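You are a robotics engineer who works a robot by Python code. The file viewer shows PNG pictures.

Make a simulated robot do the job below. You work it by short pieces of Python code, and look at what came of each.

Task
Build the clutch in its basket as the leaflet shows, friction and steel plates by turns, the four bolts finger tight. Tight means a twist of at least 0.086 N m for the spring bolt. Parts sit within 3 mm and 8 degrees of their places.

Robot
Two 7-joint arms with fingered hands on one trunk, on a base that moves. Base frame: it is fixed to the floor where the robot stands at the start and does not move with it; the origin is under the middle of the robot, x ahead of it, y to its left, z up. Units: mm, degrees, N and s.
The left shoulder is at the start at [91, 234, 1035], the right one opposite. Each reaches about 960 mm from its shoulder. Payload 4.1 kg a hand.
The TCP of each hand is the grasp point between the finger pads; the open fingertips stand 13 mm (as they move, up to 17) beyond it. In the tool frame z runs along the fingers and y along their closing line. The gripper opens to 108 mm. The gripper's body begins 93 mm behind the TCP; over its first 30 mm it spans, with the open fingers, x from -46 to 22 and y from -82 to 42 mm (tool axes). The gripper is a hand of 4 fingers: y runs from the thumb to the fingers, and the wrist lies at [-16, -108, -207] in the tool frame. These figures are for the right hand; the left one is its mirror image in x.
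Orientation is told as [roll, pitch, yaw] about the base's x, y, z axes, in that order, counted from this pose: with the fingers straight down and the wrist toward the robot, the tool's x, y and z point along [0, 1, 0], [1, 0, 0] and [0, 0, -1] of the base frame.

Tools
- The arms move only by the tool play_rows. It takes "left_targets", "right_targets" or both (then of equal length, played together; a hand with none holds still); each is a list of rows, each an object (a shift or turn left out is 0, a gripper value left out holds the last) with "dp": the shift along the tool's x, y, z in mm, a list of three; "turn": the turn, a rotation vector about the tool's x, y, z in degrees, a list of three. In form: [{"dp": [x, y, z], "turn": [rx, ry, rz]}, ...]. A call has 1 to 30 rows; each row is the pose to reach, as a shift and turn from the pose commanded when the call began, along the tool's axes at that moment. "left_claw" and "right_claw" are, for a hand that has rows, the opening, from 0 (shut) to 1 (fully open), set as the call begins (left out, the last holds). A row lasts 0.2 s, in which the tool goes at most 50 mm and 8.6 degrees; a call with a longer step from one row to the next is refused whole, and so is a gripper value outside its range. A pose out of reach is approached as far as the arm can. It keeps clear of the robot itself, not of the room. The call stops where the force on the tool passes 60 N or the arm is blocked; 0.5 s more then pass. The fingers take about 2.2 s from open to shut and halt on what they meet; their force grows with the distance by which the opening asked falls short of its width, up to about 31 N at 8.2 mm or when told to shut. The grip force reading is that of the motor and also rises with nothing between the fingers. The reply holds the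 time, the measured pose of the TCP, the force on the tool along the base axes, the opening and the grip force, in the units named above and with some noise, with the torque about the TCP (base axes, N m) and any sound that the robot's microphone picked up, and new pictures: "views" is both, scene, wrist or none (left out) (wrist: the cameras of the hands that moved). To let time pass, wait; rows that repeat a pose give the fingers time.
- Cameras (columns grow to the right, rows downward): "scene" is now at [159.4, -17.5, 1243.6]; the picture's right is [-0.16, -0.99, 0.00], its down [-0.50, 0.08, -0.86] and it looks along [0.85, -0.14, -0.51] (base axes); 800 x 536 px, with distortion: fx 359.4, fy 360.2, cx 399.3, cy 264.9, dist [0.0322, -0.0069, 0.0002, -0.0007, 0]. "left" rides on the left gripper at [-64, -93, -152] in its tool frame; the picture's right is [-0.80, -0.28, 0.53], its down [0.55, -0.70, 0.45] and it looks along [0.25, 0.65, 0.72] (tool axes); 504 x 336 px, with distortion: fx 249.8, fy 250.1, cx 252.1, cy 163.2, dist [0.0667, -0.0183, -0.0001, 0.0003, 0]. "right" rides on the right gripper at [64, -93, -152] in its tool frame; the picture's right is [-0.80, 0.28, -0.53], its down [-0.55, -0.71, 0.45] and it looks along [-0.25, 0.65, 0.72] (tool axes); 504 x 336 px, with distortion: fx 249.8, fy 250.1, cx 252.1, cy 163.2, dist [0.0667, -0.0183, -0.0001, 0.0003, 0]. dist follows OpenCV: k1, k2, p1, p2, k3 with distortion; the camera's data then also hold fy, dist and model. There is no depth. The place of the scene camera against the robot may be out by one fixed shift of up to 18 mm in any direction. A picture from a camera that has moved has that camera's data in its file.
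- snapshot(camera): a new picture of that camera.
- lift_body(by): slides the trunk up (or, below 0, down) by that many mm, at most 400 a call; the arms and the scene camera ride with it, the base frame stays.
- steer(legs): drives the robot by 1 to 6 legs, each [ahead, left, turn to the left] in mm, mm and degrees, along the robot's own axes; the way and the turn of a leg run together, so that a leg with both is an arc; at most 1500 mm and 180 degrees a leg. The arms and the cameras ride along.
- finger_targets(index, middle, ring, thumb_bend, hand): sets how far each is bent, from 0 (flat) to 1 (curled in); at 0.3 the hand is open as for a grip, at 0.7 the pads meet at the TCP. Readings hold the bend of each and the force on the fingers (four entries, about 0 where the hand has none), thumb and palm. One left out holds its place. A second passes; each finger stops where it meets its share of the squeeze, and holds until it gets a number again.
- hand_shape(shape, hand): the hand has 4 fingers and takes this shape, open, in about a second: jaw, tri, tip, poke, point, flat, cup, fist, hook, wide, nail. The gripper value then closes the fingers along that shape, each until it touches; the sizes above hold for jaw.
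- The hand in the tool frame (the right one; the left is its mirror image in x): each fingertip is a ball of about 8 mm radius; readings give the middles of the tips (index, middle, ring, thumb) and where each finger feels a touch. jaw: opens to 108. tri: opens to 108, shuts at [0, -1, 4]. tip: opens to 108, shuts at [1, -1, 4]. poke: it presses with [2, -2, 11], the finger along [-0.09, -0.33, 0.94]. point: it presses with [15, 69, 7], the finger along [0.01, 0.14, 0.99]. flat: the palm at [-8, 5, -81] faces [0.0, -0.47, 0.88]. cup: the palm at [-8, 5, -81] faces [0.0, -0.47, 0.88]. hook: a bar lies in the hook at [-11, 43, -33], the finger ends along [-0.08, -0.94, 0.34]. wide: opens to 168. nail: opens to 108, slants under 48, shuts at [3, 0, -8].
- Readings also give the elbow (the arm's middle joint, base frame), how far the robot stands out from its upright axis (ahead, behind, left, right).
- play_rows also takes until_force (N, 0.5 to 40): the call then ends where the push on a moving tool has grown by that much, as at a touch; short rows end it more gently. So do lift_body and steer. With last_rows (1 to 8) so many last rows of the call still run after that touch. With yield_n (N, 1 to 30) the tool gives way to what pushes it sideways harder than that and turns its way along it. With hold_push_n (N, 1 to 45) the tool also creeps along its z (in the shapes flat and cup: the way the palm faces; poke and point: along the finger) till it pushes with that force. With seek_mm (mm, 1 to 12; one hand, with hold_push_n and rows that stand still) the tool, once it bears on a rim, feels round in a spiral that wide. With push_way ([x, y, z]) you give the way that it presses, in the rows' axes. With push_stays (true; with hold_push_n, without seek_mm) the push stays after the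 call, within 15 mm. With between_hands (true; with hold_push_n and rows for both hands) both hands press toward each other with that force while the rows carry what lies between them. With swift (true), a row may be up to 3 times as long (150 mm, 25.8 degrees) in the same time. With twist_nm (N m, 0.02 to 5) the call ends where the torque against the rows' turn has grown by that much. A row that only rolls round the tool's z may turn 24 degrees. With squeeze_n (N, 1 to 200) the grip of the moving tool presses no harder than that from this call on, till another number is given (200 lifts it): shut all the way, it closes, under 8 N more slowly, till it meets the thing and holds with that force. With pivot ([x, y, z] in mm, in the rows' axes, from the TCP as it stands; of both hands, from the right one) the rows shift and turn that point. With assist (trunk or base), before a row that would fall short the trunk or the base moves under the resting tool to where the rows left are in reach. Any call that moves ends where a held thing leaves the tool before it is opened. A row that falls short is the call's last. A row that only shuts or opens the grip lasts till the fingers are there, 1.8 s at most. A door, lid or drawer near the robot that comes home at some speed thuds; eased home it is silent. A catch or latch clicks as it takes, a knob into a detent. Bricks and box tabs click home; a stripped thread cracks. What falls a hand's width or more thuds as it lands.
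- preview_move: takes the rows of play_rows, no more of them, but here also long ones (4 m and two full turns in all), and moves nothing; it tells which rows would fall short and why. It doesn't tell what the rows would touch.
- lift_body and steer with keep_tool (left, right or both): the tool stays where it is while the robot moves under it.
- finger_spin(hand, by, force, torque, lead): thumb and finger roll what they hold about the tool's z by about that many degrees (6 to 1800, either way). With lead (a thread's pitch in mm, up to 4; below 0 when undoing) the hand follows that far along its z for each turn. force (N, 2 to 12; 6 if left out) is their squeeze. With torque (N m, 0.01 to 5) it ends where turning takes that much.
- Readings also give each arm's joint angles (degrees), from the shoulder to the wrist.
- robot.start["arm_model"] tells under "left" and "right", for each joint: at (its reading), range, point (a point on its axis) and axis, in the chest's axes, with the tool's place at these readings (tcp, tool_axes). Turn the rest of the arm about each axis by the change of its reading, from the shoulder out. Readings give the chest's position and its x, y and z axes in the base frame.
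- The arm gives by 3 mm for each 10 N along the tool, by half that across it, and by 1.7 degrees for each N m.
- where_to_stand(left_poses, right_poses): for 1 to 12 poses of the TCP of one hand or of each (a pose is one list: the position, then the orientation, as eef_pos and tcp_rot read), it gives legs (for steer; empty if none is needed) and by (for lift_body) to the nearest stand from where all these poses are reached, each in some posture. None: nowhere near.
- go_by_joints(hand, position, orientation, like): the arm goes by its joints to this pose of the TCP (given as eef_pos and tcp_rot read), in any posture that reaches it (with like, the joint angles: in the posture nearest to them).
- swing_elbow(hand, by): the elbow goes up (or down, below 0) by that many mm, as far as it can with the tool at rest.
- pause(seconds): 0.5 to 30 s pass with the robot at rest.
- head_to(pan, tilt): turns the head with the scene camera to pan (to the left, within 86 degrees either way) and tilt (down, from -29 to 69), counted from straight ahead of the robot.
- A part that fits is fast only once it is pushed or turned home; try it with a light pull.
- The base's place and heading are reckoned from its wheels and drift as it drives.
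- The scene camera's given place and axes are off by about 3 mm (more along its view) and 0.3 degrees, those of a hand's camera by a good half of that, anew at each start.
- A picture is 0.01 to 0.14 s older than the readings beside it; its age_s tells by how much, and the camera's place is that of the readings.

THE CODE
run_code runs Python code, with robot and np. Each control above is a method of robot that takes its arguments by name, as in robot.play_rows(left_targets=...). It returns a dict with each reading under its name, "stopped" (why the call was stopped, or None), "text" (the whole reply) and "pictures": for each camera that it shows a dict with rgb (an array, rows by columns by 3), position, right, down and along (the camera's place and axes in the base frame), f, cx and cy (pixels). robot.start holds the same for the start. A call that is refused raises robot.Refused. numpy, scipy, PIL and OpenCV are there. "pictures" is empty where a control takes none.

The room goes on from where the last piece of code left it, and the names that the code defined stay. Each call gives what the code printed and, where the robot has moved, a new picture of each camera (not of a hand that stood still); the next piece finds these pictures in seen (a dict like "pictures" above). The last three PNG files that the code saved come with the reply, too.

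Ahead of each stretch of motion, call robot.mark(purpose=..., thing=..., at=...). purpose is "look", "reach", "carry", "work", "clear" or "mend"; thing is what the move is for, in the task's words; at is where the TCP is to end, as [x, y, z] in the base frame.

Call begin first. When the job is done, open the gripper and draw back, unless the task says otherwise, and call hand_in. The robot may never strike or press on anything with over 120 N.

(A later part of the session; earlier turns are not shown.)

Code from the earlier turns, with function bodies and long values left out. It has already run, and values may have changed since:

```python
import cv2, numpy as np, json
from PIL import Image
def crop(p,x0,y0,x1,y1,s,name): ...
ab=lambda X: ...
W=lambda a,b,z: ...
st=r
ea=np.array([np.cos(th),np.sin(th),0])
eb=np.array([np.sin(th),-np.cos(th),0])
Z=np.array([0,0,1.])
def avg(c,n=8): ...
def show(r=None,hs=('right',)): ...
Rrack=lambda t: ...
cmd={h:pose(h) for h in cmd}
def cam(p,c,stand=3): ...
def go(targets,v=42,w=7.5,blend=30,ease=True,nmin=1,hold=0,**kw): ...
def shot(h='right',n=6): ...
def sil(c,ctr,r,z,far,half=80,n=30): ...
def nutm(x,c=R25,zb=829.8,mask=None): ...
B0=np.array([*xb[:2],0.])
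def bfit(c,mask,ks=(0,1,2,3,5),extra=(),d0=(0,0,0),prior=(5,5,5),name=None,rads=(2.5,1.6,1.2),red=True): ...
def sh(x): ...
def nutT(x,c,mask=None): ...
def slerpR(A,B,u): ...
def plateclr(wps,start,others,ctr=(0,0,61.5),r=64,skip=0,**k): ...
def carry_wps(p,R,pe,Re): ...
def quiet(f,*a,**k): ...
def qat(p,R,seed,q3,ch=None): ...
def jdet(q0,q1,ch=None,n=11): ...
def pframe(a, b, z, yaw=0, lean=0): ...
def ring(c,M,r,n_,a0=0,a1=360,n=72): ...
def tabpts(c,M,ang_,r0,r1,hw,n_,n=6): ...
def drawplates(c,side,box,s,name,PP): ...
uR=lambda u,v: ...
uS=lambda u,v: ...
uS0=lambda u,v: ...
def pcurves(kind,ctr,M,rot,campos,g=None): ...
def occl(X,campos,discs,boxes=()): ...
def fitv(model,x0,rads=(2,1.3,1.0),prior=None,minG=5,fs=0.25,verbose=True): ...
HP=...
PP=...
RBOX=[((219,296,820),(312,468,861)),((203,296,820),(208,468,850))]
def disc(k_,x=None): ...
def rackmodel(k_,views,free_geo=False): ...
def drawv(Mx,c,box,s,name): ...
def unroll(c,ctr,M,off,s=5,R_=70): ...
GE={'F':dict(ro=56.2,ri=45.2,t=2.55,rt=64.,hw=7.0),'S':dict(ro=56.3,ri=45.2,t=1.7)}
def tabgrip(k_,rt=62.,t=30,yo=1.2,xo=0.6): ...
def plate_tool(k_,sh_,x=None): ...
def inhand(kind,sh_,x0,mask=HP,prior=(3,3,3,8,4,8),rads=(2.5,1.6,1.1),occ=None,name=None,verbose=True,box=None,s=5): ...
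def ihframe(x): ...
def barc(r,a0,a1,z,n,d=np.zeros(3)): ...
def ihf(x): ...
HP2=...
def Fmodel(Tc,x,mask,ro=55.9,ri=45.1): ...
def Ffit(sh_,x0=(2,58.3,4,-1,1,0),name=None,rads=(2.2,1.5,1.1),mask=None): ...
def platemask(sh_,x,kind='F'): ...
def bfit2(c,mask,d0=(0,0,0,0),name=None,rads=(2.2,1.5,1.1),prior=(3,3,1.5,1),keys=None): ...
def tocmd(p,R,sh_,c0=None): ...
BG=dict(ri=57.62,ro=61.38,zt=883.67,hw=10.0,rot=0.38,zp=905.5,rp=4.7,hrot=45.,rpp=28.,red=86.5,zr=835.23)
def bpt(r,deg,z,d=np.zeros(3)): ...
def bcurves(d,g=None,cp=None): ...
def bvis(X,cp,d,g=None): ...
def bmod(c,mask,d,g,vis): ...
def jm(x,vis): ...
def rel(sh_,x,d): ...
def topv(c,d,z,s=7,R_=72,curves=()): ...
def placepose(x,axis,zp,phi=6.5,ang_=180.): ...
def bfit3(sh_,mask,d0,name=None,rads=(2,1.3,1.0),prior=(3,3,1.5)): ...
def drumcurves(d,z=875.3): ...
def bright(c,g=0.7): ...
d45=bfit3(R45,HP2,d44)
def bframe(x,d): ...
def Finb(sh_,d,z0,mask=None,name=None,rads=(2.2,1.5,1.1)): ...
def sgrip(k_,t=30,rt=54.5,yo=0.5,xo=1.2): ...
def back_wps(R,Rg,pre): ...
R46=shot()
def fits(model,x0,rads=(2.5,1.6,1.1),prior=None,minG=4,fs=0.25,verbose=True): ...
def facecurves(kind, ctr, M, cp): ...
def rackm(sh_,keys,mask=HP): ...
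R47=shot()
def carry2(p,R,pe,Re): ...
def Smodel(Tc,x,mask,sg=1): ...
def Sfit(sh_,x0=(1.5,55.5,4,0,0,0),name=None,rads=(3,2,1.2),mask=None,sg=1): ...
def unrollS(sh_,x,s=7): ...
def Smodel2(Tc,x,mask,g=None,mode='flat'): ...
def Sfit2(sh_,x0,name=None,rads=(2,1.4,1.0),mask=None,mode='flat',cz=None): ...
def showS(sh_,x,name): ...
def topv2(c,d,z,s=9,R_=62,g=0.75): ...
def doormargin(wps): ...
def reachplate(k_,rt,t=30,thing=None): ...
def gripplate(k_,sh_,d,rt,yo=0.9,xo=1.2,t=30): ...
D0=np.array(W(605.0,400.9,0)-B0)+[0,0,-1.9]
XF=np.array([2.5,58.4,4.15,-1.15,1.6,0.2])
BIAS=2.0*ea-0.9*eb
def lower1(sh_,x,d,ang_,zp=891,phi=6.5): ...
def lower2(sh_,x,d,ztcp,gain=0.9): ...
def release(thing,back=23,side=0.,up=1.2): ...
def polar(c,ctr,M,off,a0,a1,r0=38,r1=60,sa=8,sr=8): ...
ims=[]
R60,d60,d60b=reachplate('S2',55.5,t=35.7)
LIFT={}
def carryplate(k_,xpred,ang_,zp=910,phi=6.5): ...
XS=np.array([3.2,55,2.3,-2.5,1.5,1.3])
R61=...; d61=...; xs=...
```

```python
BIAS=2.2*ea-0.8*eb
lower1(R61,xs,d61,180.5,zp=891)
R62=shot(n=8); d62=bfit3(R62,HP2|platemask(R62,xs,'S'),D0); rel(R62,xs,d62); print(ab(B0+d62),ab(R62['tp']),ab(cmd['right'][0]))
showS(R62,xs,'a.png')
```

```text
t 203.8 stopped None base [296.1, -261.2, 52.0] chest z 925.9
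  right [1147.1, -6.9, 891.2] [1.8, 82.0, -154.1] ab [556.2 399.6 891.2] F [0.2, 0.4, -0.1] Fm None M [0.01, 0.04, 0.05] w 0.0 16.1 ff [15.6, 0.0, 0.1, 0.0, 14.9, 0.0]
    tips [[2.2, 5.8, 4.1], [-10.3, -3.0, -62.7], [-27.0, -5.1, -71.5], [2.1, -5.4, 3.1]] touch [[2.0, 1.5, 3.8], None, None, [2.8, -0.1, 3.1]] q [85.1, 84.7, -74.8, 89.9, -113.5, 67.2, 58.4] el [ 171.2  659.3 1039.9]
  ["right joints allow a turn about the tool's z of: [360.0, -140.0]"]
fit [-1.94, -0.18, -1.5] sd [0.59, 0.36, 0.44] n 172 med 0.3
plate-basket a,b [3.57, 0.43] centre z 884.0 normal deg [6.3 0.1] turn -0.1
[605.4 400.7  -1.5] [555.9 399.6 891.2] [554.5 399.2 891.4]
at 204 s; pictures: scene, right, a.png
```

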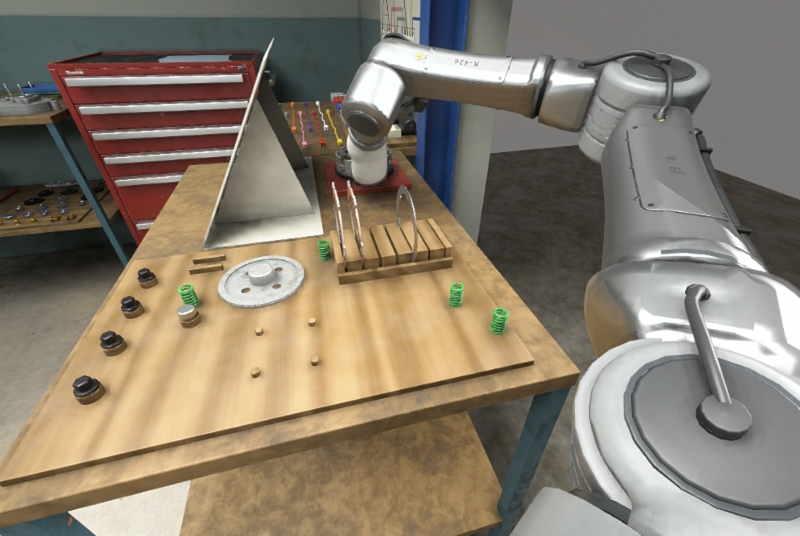

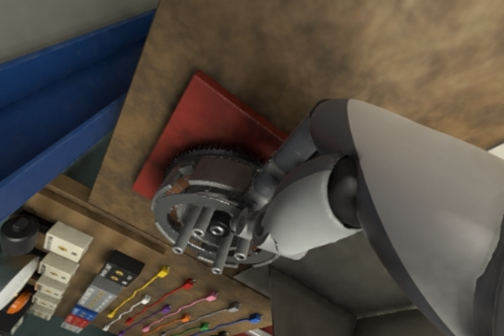

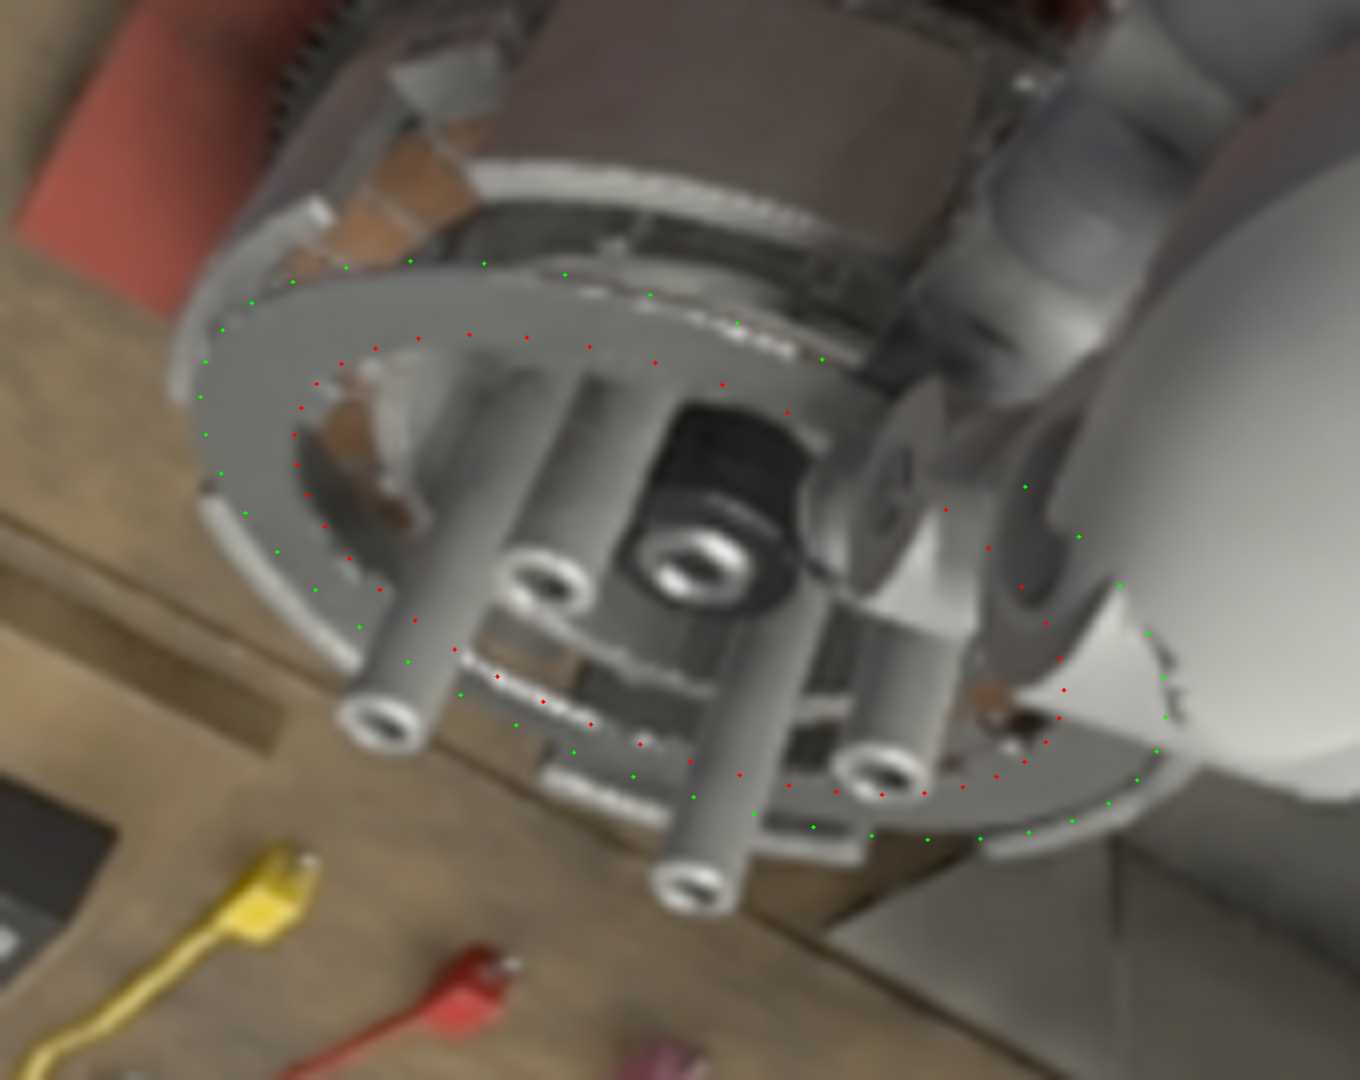

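```python
BIAS=2.5*ea-0.8*eb
lower2(R62,xs,d62,884.6,gain=0.8)
R63=shot(n=8); d63=bfit3(R63,HP2|platemask(R63,xs,'S'),D0); rel(R63,xs,d63); print(ab(B0+d63),ab(R63['tp']),ab(cmd['right'][0]))
showS(R63,xs,'a.png')
```

```text
shift [-0.9 -1.  -8.1]
t 204.9 stopped None base [296.1, -261.2, 52.0] chest z 925.9
  right [1143.6, -6.8, 882.9] [1.5, 82.1, -154.5] ab [553.  398.  882.9] F [0.1, -0.5, 1.2] Fm None M [-0.05, 0.02, -0.01] w 0.0 15.8 ff [17.6, 0.0, 0.0, 0.1, 15.7, 0.1]
    tips [[2.2, 5.8, 4.1], [-10.3, -3.0, -62.7], [-27.0, -5.1, -71.5], [2.1, -5.4, 3.1]] touch [[2.1, 1.6, 3.3], None, None, [2.0, -0.2, 3.2]] q [84.4, 84.6, -74.9, 90.5, -114.2, 66.7, 59.5] el [ 174.7  658.7 1036. ]
  ["right joints allow a turn about the tool's z of: [80.0, -140.0]"]
fit [-2.75, -0.4, -2.2] sd [0.74, 0.48, 0.43] n 209 med 0.35
plate-basket a,b [1.8, -1.06] centre z 876.2 normal deg [6.4 0.2] turn 0.1
[604.5 400.5  -2.2] [553.3 398.1 882.8] [553.6 398.2 883.3]
at 205 s; pictures: scene, right, a.png
```

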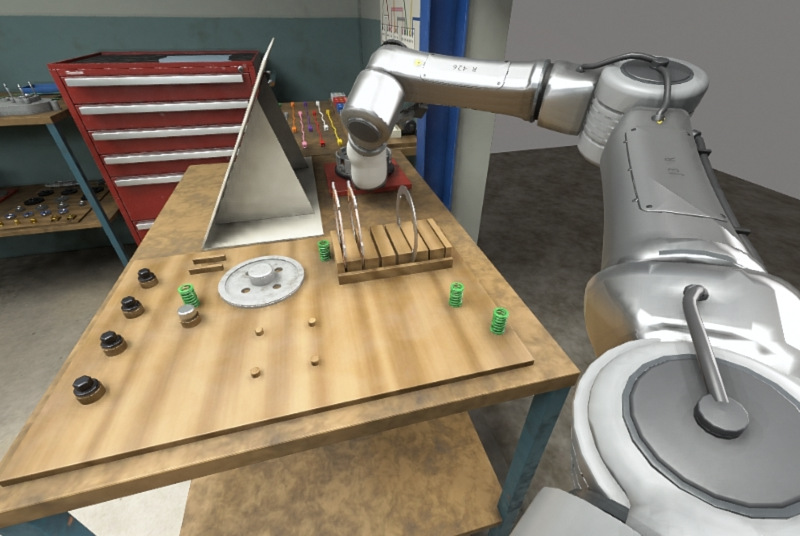

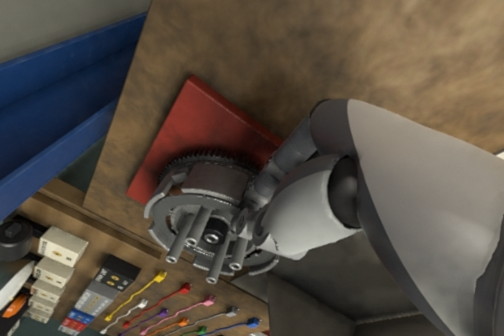

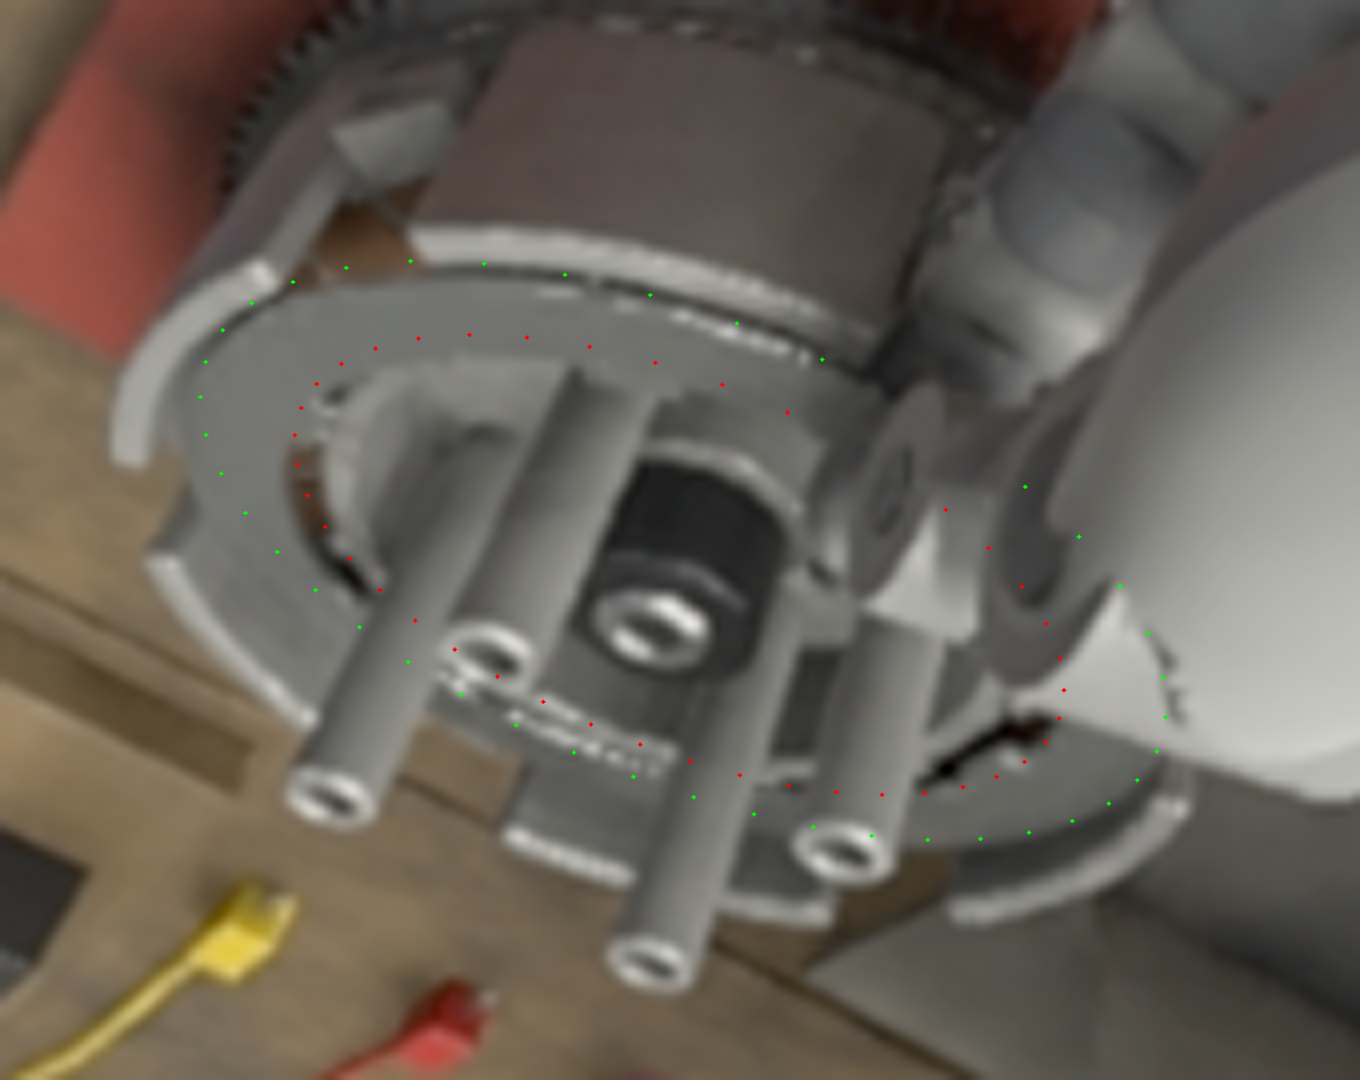

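```python
p,R=cmd['right']
go({'right':[(p+ea*1.6+eb*0.3+[0,0,0.5],R)]},v=2,ease=False,hold=2)
show(); Fm=np.array(st['right_mean force']); print('F a,b,z',Fm@ea,Fm@eb,Fm[2])
R64=shot(n=10); d64=bfit3(R64,HP2|platemask(R64,xs,'S'),D0); rel(R64,xs,d64); print(ab(B0+d64),ab(R64['tp']))
showS(R64,xs,'a.png')
```

```text
t 206.0 stopped None base [296.1, -261.2, 52.0] chest z 925.9
  right [1145.0, -4.7, 883.8] [1.8, 82.0, -154.2] ab [555.1 396.7 883.8] F [0.0, -0.9, 0.6] Fm [-0.89, -0.43, 0.67] M [0.0, 0.02, -0.03] w 0.0 15.7 ff [17.2, 0.0, 0.0, 0.1, 15.5, 0.1]
    tips [[2.2, 5.8, 4.1], [-10.3, -3.0, -62.7], [-27.0, -5.1, -71.5], [2.1, -5.4, 3.1]] touch [[1.7, 1.7, 4.5], None, None, [1.9, 0.0, 2.5]] q [84.4, 84.5, -74.9, 90.2, -114.0, 66.8, 59.1] el [ 175.6  660.  1036.2]
  ["right joints allow a turn about the tool's z of: [80.0, -140.0]"]
F a,b,z -0.9879522138245088 0.030828934448856177 0.67
fit [-2.8, 0.42, -1.93] sd [0.71, 0.43, 0.46] n 209 med 0.34
plate-basket a,b [3.48, -1.04] centre z 876.9 normal deg [6.5 0.2] turn 0.0
[604.8 399.8  -1.9] [555.3 397.3 883.8]
at 206 s; pictures: scene, a.png
```

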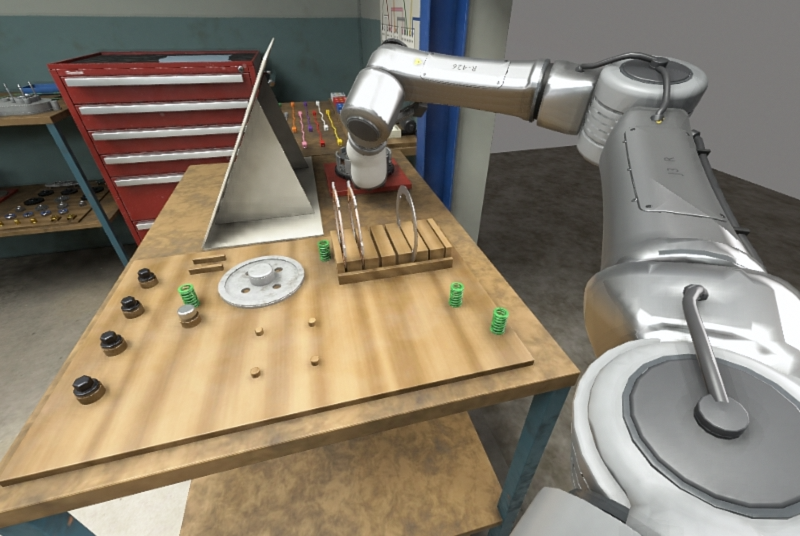

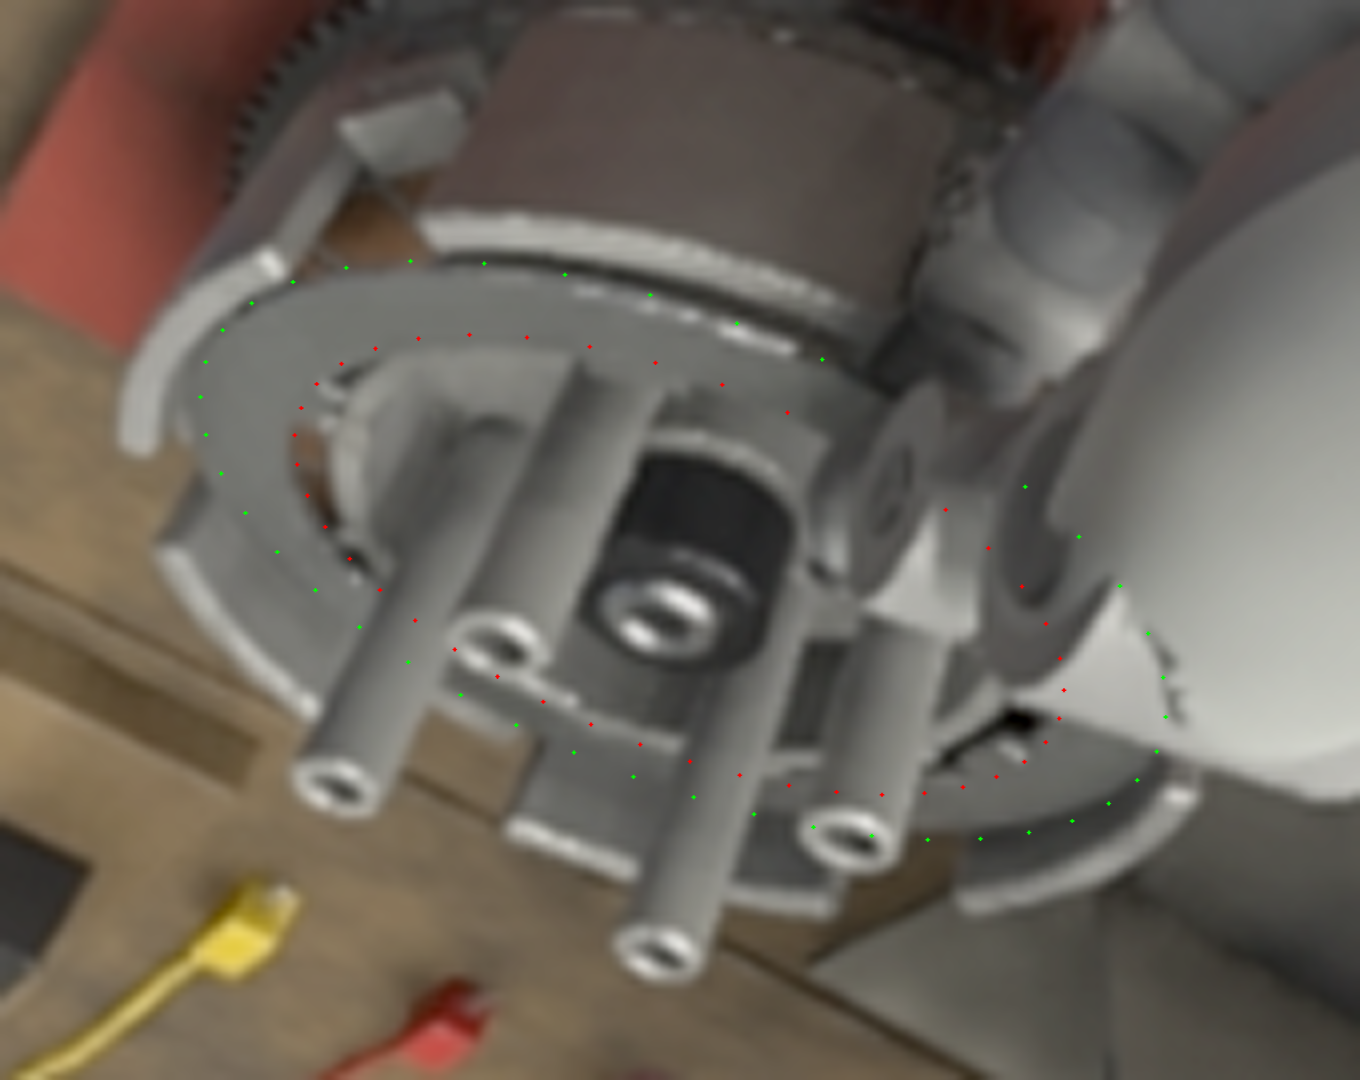

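```python
release('steel plate',back=22,side=0.3,up=2.0)
R65=shot(n=10); d65=bfit3(R65,HP2,d45); print(ab(B0+d65))
overlay(bright(R65),[bpt(56.3,np.arange(170,310,4.),870,d65)],box=(140,150,270,270),s=10,name='a.png');
```

```text
open [-0.3, -1.1, 1.9] [2.3, 0.1, 0.0, 0.1, 0.1, 0.0] 4.5
out [-0.3, -0.9, -0.3] [0.1, 0.1, 0.0, 0.0, 0.1, 0.0] []
t 210.3 stopped None base [296.1, -261.2, 52.0] chest z 925.9
  right [1109.7, -25.0, 945.6] [-0.5, 70.2, -156.4] ab [514.6 400.9 945.6] F [-0.3, 0.1, 0.3] Fm None M [-0.01, -0.01, -0.02] w 5.7 0.1 ff [0.0, 0.1, 0.0, 0.1, 0.0, 0.1]
    tips [[0.9, 10.0, 4.6], [-9.1, -4.3, -51.3], [-27.9, -8.7, -59.5], [1.3, -10.8, 3.4]] touch None q [90.8, 85.0, -70.8, 85.5, -99.6, 82.0, 49.2] el [ 169.1  654.9 1060.2]
  ["right joints allow a turn about the tool's z of: [90.0, -150.0]"]
fit [-2.3, -1.1, -2.44] sd [0.58, 0.41, 0.66] n 317 med 0.31
[604.7 401.4  -2.4]
at 210 s; pictures: scene, right, a.png
```

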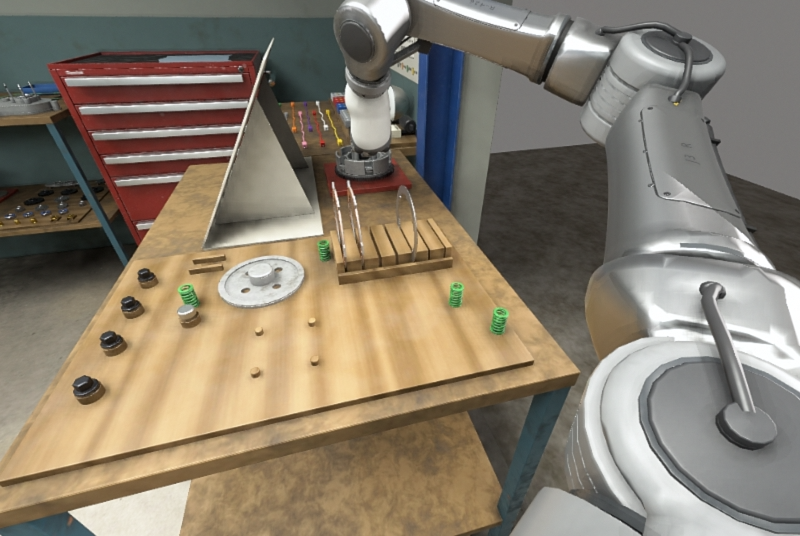

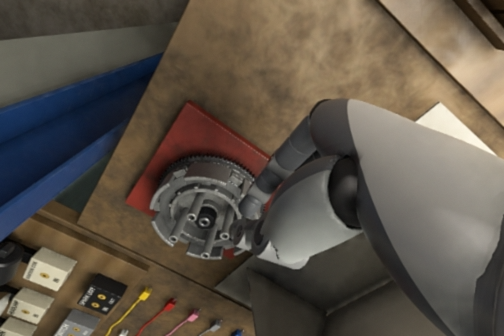

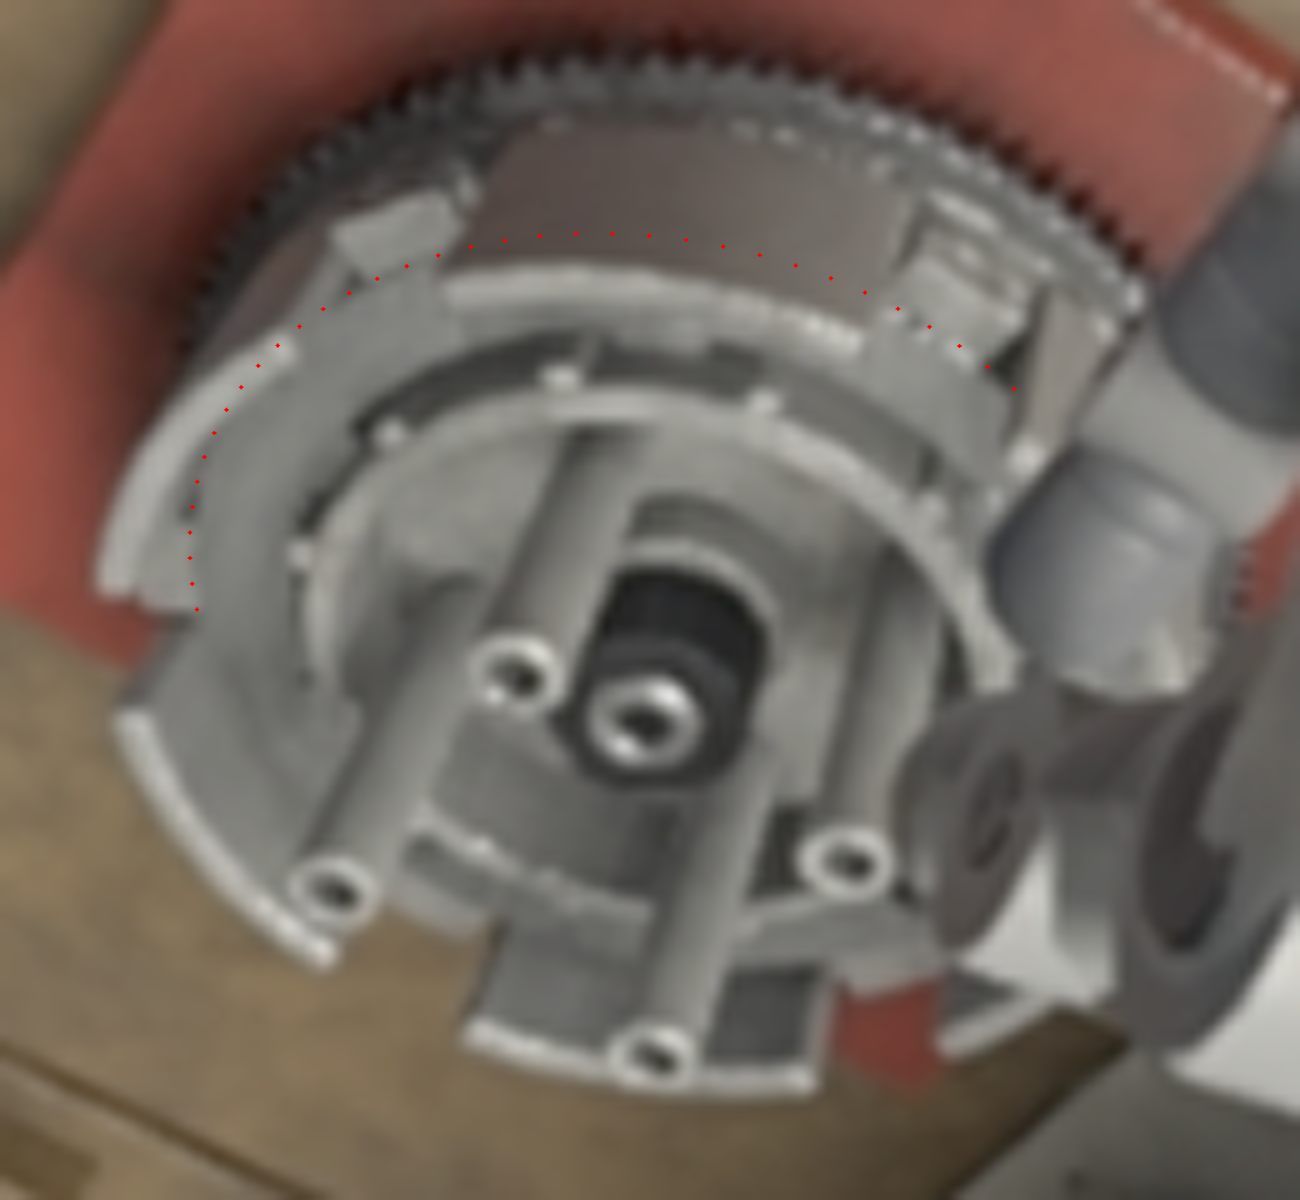

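```python
BIAS=2.1*ea-0.9*eb
R66,d66,d66b=reachplate('F2',59.5)
print('cmd-true',ab(cmd['right'][0])-ab(R66['tp'])+d66)
assert np.abs(d66-d66b).max()<1.2 and np.abs(d66).max()<3
XF=np.array([2.7,57.5,3.2,-1.6,1.6,0.3])
if gripplate('F2',R66,d66b,59.5,yo=1.2):
    xp=carryplate('F2',XF,180+BG['rot'],zp=912)
    R67=shot(); xi=Ffit(R67,xp,name='b.png',rads=(4,2.5,1.5,1.1)); d67=bfit3(R67,HP2|platemask(R67,xi),D0); rel(R67,xi,d67); print(ab(B0+d67),ab(R67['tp']),ab(cmd['right'][0]))
```

```text
worst {'leaf': 80, 'rack': 33, 'door': 50, 'post': 221, 'bench': 93} err 0.0 dq 3.2 end q [ 89.5 108.2 -59.8 124.4 -69.4  58.2 151.4] el [  54.   759.1 1074.9]
fit [-1.32, -0.39, -0.06] sd [0.5, 0.18, 0.85] n 245 med 0.4
fit [0.17, -3.0, -1.13] sd [1.2, 0.78, 1.34] n 111 med 0.4
cmd-true [-1.7 -0.9  1.1]
Traceback (most recent call last):
  File "code161", line 4, in <module>
    assert np.abs(d66-d66b).max()<1.2 and np.abs(d66).max()<3
           ^^^^^^^^^^^^^^^^^^^^^^^^^^^^^^^^^^^^^^^^^^^^^^^^^^
AssertionError
at 214 s; pictures: scene, right, a.png
```

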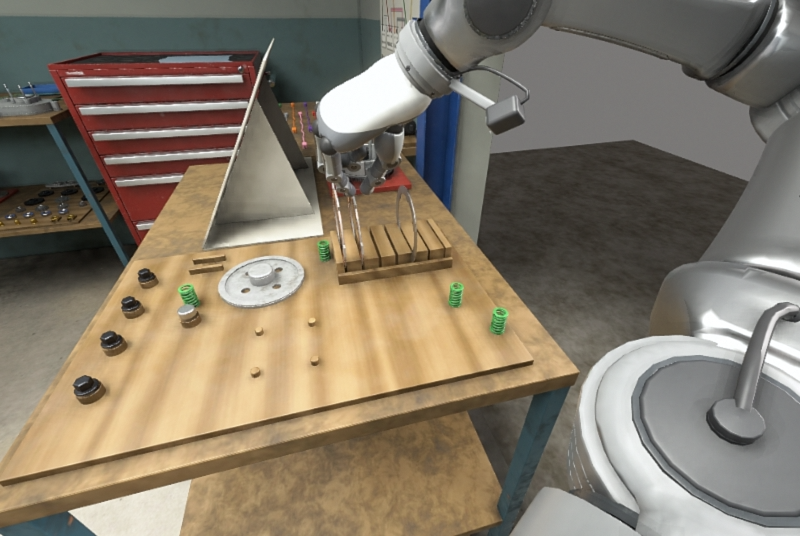

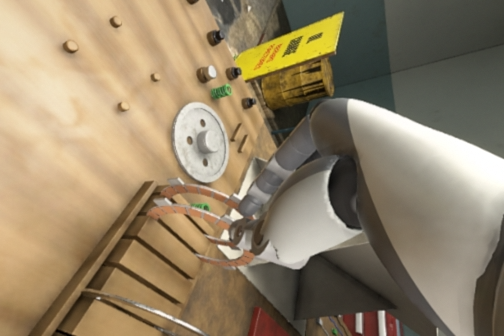

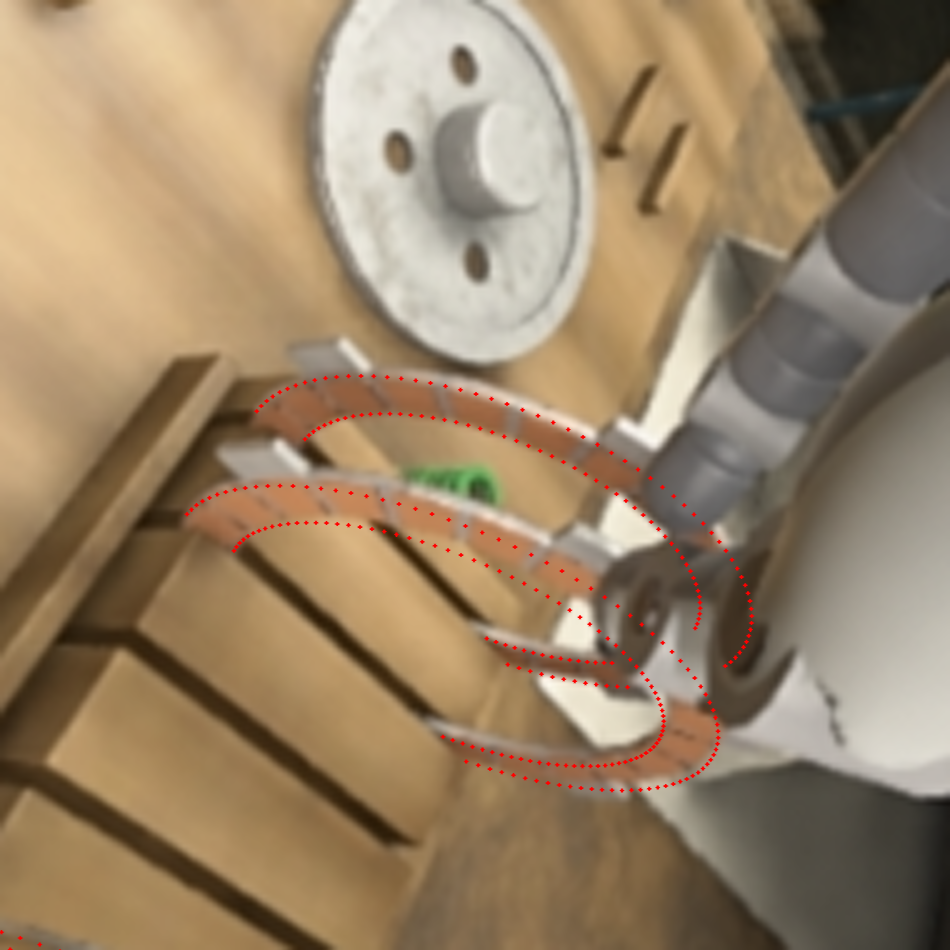

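```python
d66=fits(rackm(R66,['F1','S1']),[-0.7,-1,0],prior=[2,2,1])
def leanfit(k_,sh_,d):
    cp=np.array(sh_['position']); dd=ea*d[0]+eb*d[1]+Z*d[2]; P0=list(PP[k_])
    def px(y): return [P0[0]+y[3],P0[1]+y[0],P0[2],P0[3]+y[1],P0[4]+y[2],0]
    def m(y,vis):
        kind,ctr,M,rot=disc(k_,px(y)); out=[]
        for X,ok,wv in facecurves(kind,ctr,M,cp-dd):
            if vis: ok=ok&occl(X,cp-dd,[disc(o) for o in PP if o!=k_],RBOX)
            out.append((sh_,X+dd,ok,HP,wv))
        return out
    y=fits(m,[0,0,0,0],prior=[2,1,3,.5],rads=(3.5,2.2,1.3)); drawv([m(y,True)],sh_,(130,170,280,290),7,'a.png'); return px(y)
PF2=leanfit('F2',R66,d66); print(PF2)
PP['F2']=PF2; print(ab(tabgrip('F2',59.5)[0]))
S66=cam(avg('scene',8),'scene')
drawv([rackmodel(k_,[(S66,None)])(PP[k_],True) for k_ in PP],S66,(320,160,430,280),9,'b.png')
```

```text
fit [-1.08, -0.32, 0.33] sd [0.24, 0.09, 0.48] n 156 med 0.2
fit [-1.14, 0.24, -1.93, -0.43] sd [0.23, 0.19, 0.37, 0.34] n 112 med 0.2
[np.float64(265.9579976677527), np.float64(332.2338941541136), np.float64(887.7286263784484), np.float64(0.44699274843268644), np.float64(-1.9288878344454445), 0]
[236.7 331.9 939.5]
at 214 s; pictures: a.png, b.png
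```

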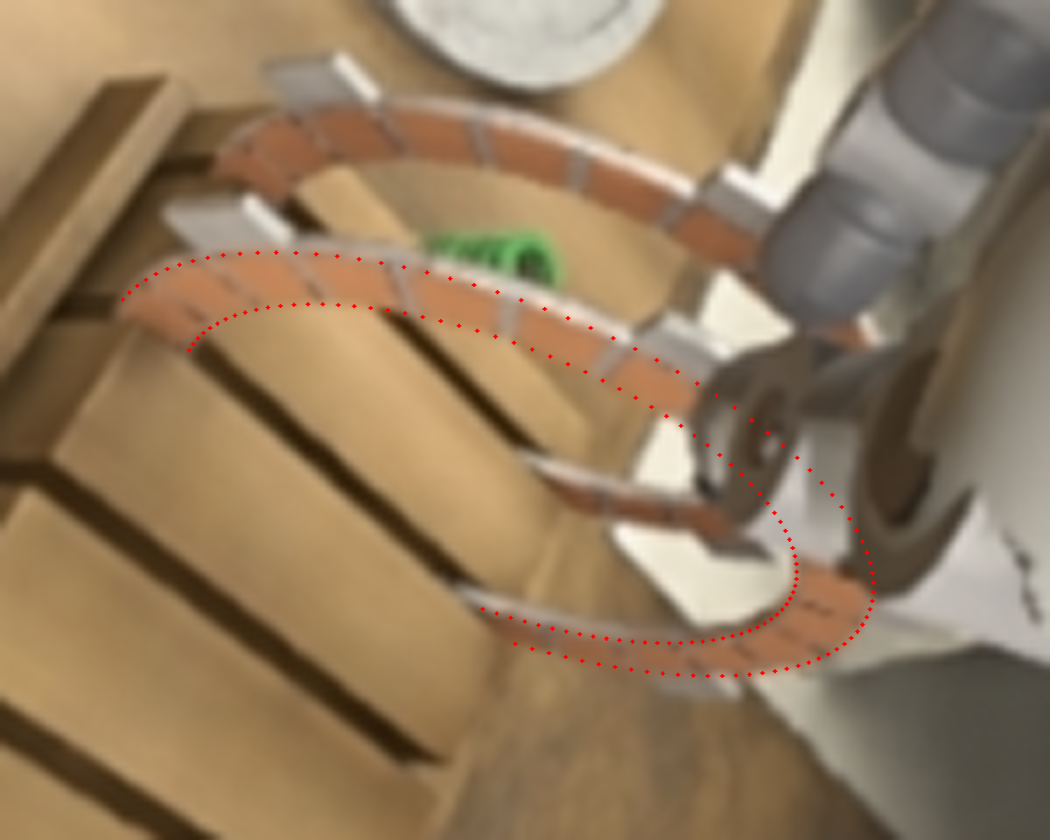

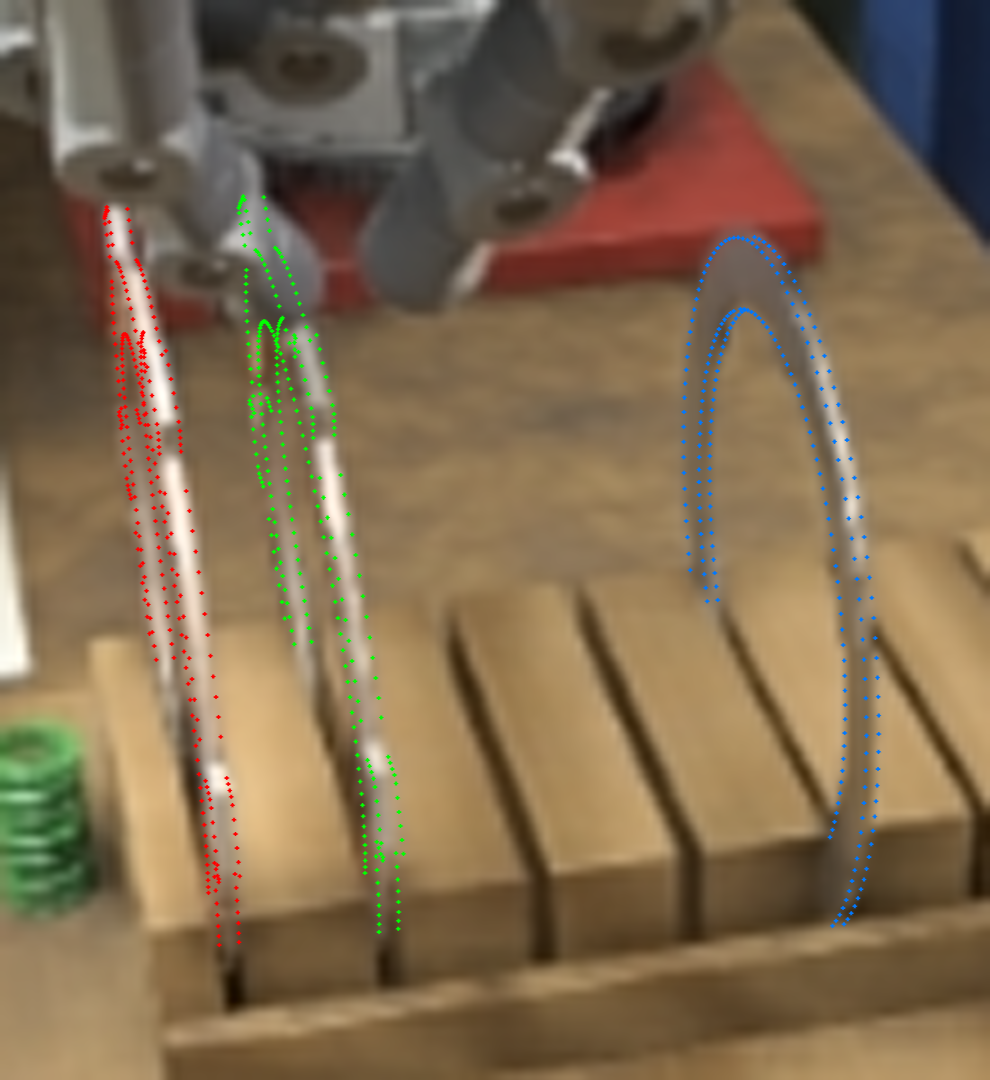

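```python
XF=np.array([2.7,57.5,3.2,-1.6,1.6,0.3])
if gripplate('F2',R66,d66,60.,yo=2.0):
    xp=carryplate('F2',XF,180+BG['rot'],zp=912)
    R67=shot(); xi=Ffit(R67,xp,name='b.png',rads=(4,2.5,1.5,1.1)); d67=bfit3(R67,HP2|platemask(R67,xi),D0); rel(R67,xi,d67); print(ab(B0+d67),ab(R67['tp']),ab(cmd['right'][0]))
```

```text
None [0.0, 0.1, 0.0, 0.1, 0.1, 0.0] [236.4 332.  940.9] [237.2 331.3 941.2]
[12.8, 0.1, 0.0, 0.1, 12.7, 0.1] [[2.9, 1.5, 3.8], None, None, [0.9, -2.0, 3.2]]
worst {'leaf': 77, 'rack': 36, 'door': 47, 'post': 200, 'bench': 39} err 0.0 dq 2.8 end q [  83.6   85.8  -70.2   88.8 -108.8   68.2   53.5] el [ 169.4  667.  1038. ]
plate {'leaf': 83, 'F1': 27, 'S1': 53, 'base': 40}
fit [3.52, 58.71, 2.61, -0.52, 3.07, 0.19] sd [0.12, 0.34, 0.1, 0.13, 0.31, 0.19] n [96, 97, 3, 6, 0, 4, 6, 0, 4, 6, 4, 0, 1, 0, 0, 4, 4] med 0.2
t 223.4 stopped None base [296.1, -261.2, 52.0] chest z 921.2
  right [1141.6, -9.3, 908.6] [-10.7, 80.3, -164.8] ab [550.2 399.5 908.6] F [-0.5, 0.7, -0.4] Fm None M [-0.01, 0.02, 0.0] w 0.0 15.4 ff [15.0, 0.0, 0.0, 0.1, 14.9, 0.0]
    tips [[2.0, 4.9, 4.4], [-8.9, -2.8, -63.7], [-26.9, -5.2, -71.2], [1.1, -7.1, 3.1]] touch [[1.2, 1.3, 4.1], None, None, [1.1, -2.1, 2.8]] q [85.8, 86.2, -73.0, 89.2, -108.5, 67.5, 54.3] el [ 169.1  662.8 1041.2]
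  ["right joints allow a turn about the tool's z of: [360.0, -140.0]"]
fit [2.21, 59.26, 3.67, -2.21, 1.95, 0.28] sd [0.1, 0.34, 0.09, 0.11, 0.23, 0.18] n [94, 98, 4, 6, 4, 4, 6, 4, 4, 6, 4, 4, 6, 4, 0, 3, 4] med 0.2
fit [-1.06, -0.76, -2.72] sd [0.5, 0.38, 0.47] n 212 med 0.3
plate-basket a,b [2.61, -1.46] centre z 904.4 normal deg [ 5.9 -0.7] turn -0.5
[605.9 401.6  -2.7] [549.6 399.9 908.3] [548.8 398.7 911.1]
at 223 s; pictures: scene, right, b.png
```

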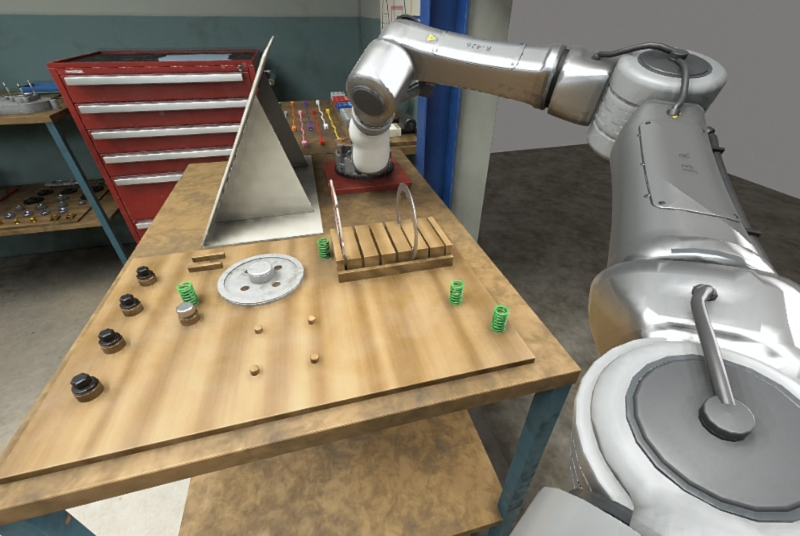

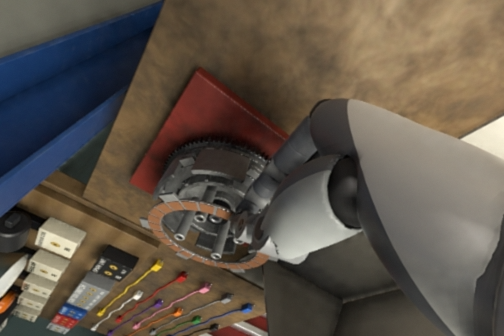

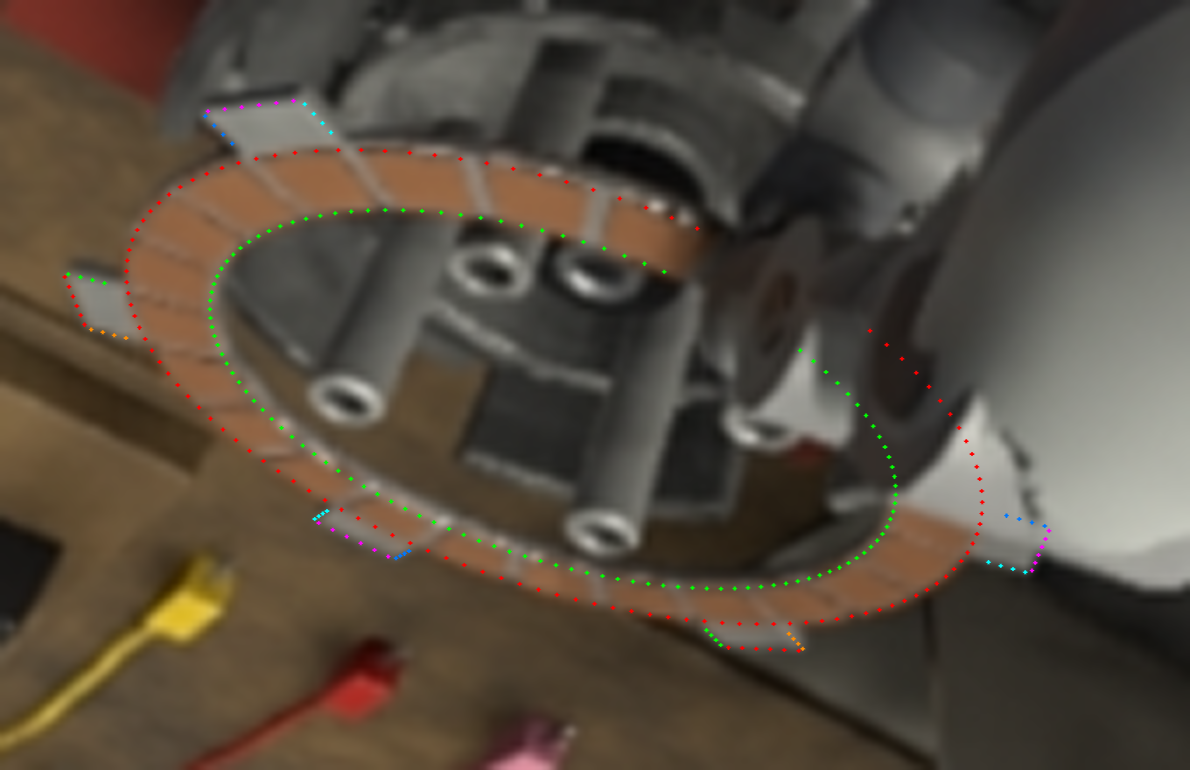

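```python
BIAS=2.2*ea-0.7*eb
lower1(R67,xi,d67,180+BG['rot'],zp=892,phi=7.2)
R68=shot(); xi2=Ffit(R68,xi); d68=bfit3(R68,HP2|platemask(R68,xi2),D0); rel(R68,xi2,d68); print(ab(B0+d68),ab(R68['tp']),ab(cmd['right'][0]))
crop(bright(R68),130,160,300,295,6,'a.png');
```

```text
t 225.8 stopped None base [296.1, -261.2, 52.0] chest z 921.2
  right [1139.6, -10.7, 893.9] [-14.1, 78.8, -167.5] ab [547.8 400.  893.9] F [0.6, -1.1, 0.1] Fm None M [-0.02, 0.02, 0.01] w 0.0 16.0 ff [15.1, 0.0, 0.1, 0.0, 14.9, 0.1]
    tips [[2.0, 4.9, 4.4], [-8.9, -2.8, -63.7], [-26.9, -5.2, -71.2], [1.1, -7.1, 3.1]] touch [[2.3, 1.0, 4.3], None, None, [0.7, -1.6, 3.9]] q [84.2, 86.4, -73.0, 89.0, -107.2, 65.9, 53.9] el [ 168.8  665.3 1034. ]
  ["right joints allow a turn about the tool's z of: [360.0, -140.0]"]
fit [2.23, 59.36, 3.58, -2.19, 1.89, 0.28] sd [0.1, 0.33, 0.1, 0.12, 0.26, 0.18] n [88, 89, 4, 6, 4, 3, 6, 4, 4, 5, 4, 4, 6, 4, 0, 3, 4] med 0.2
fit [-3.21, -0.78, -1.6] sd [0.6, 0.45, 0.47] n 177 med 0.31
plate-basket a,b [2.58, -1.06] centre z 886.6 normal deg [7.3 0.2] turn 0.1
[604.  400.7  -1.6] [547.7 400.1 893.1] [548.5 400.  893.1]
at 226 s; pictures: scene, right, a.png
```

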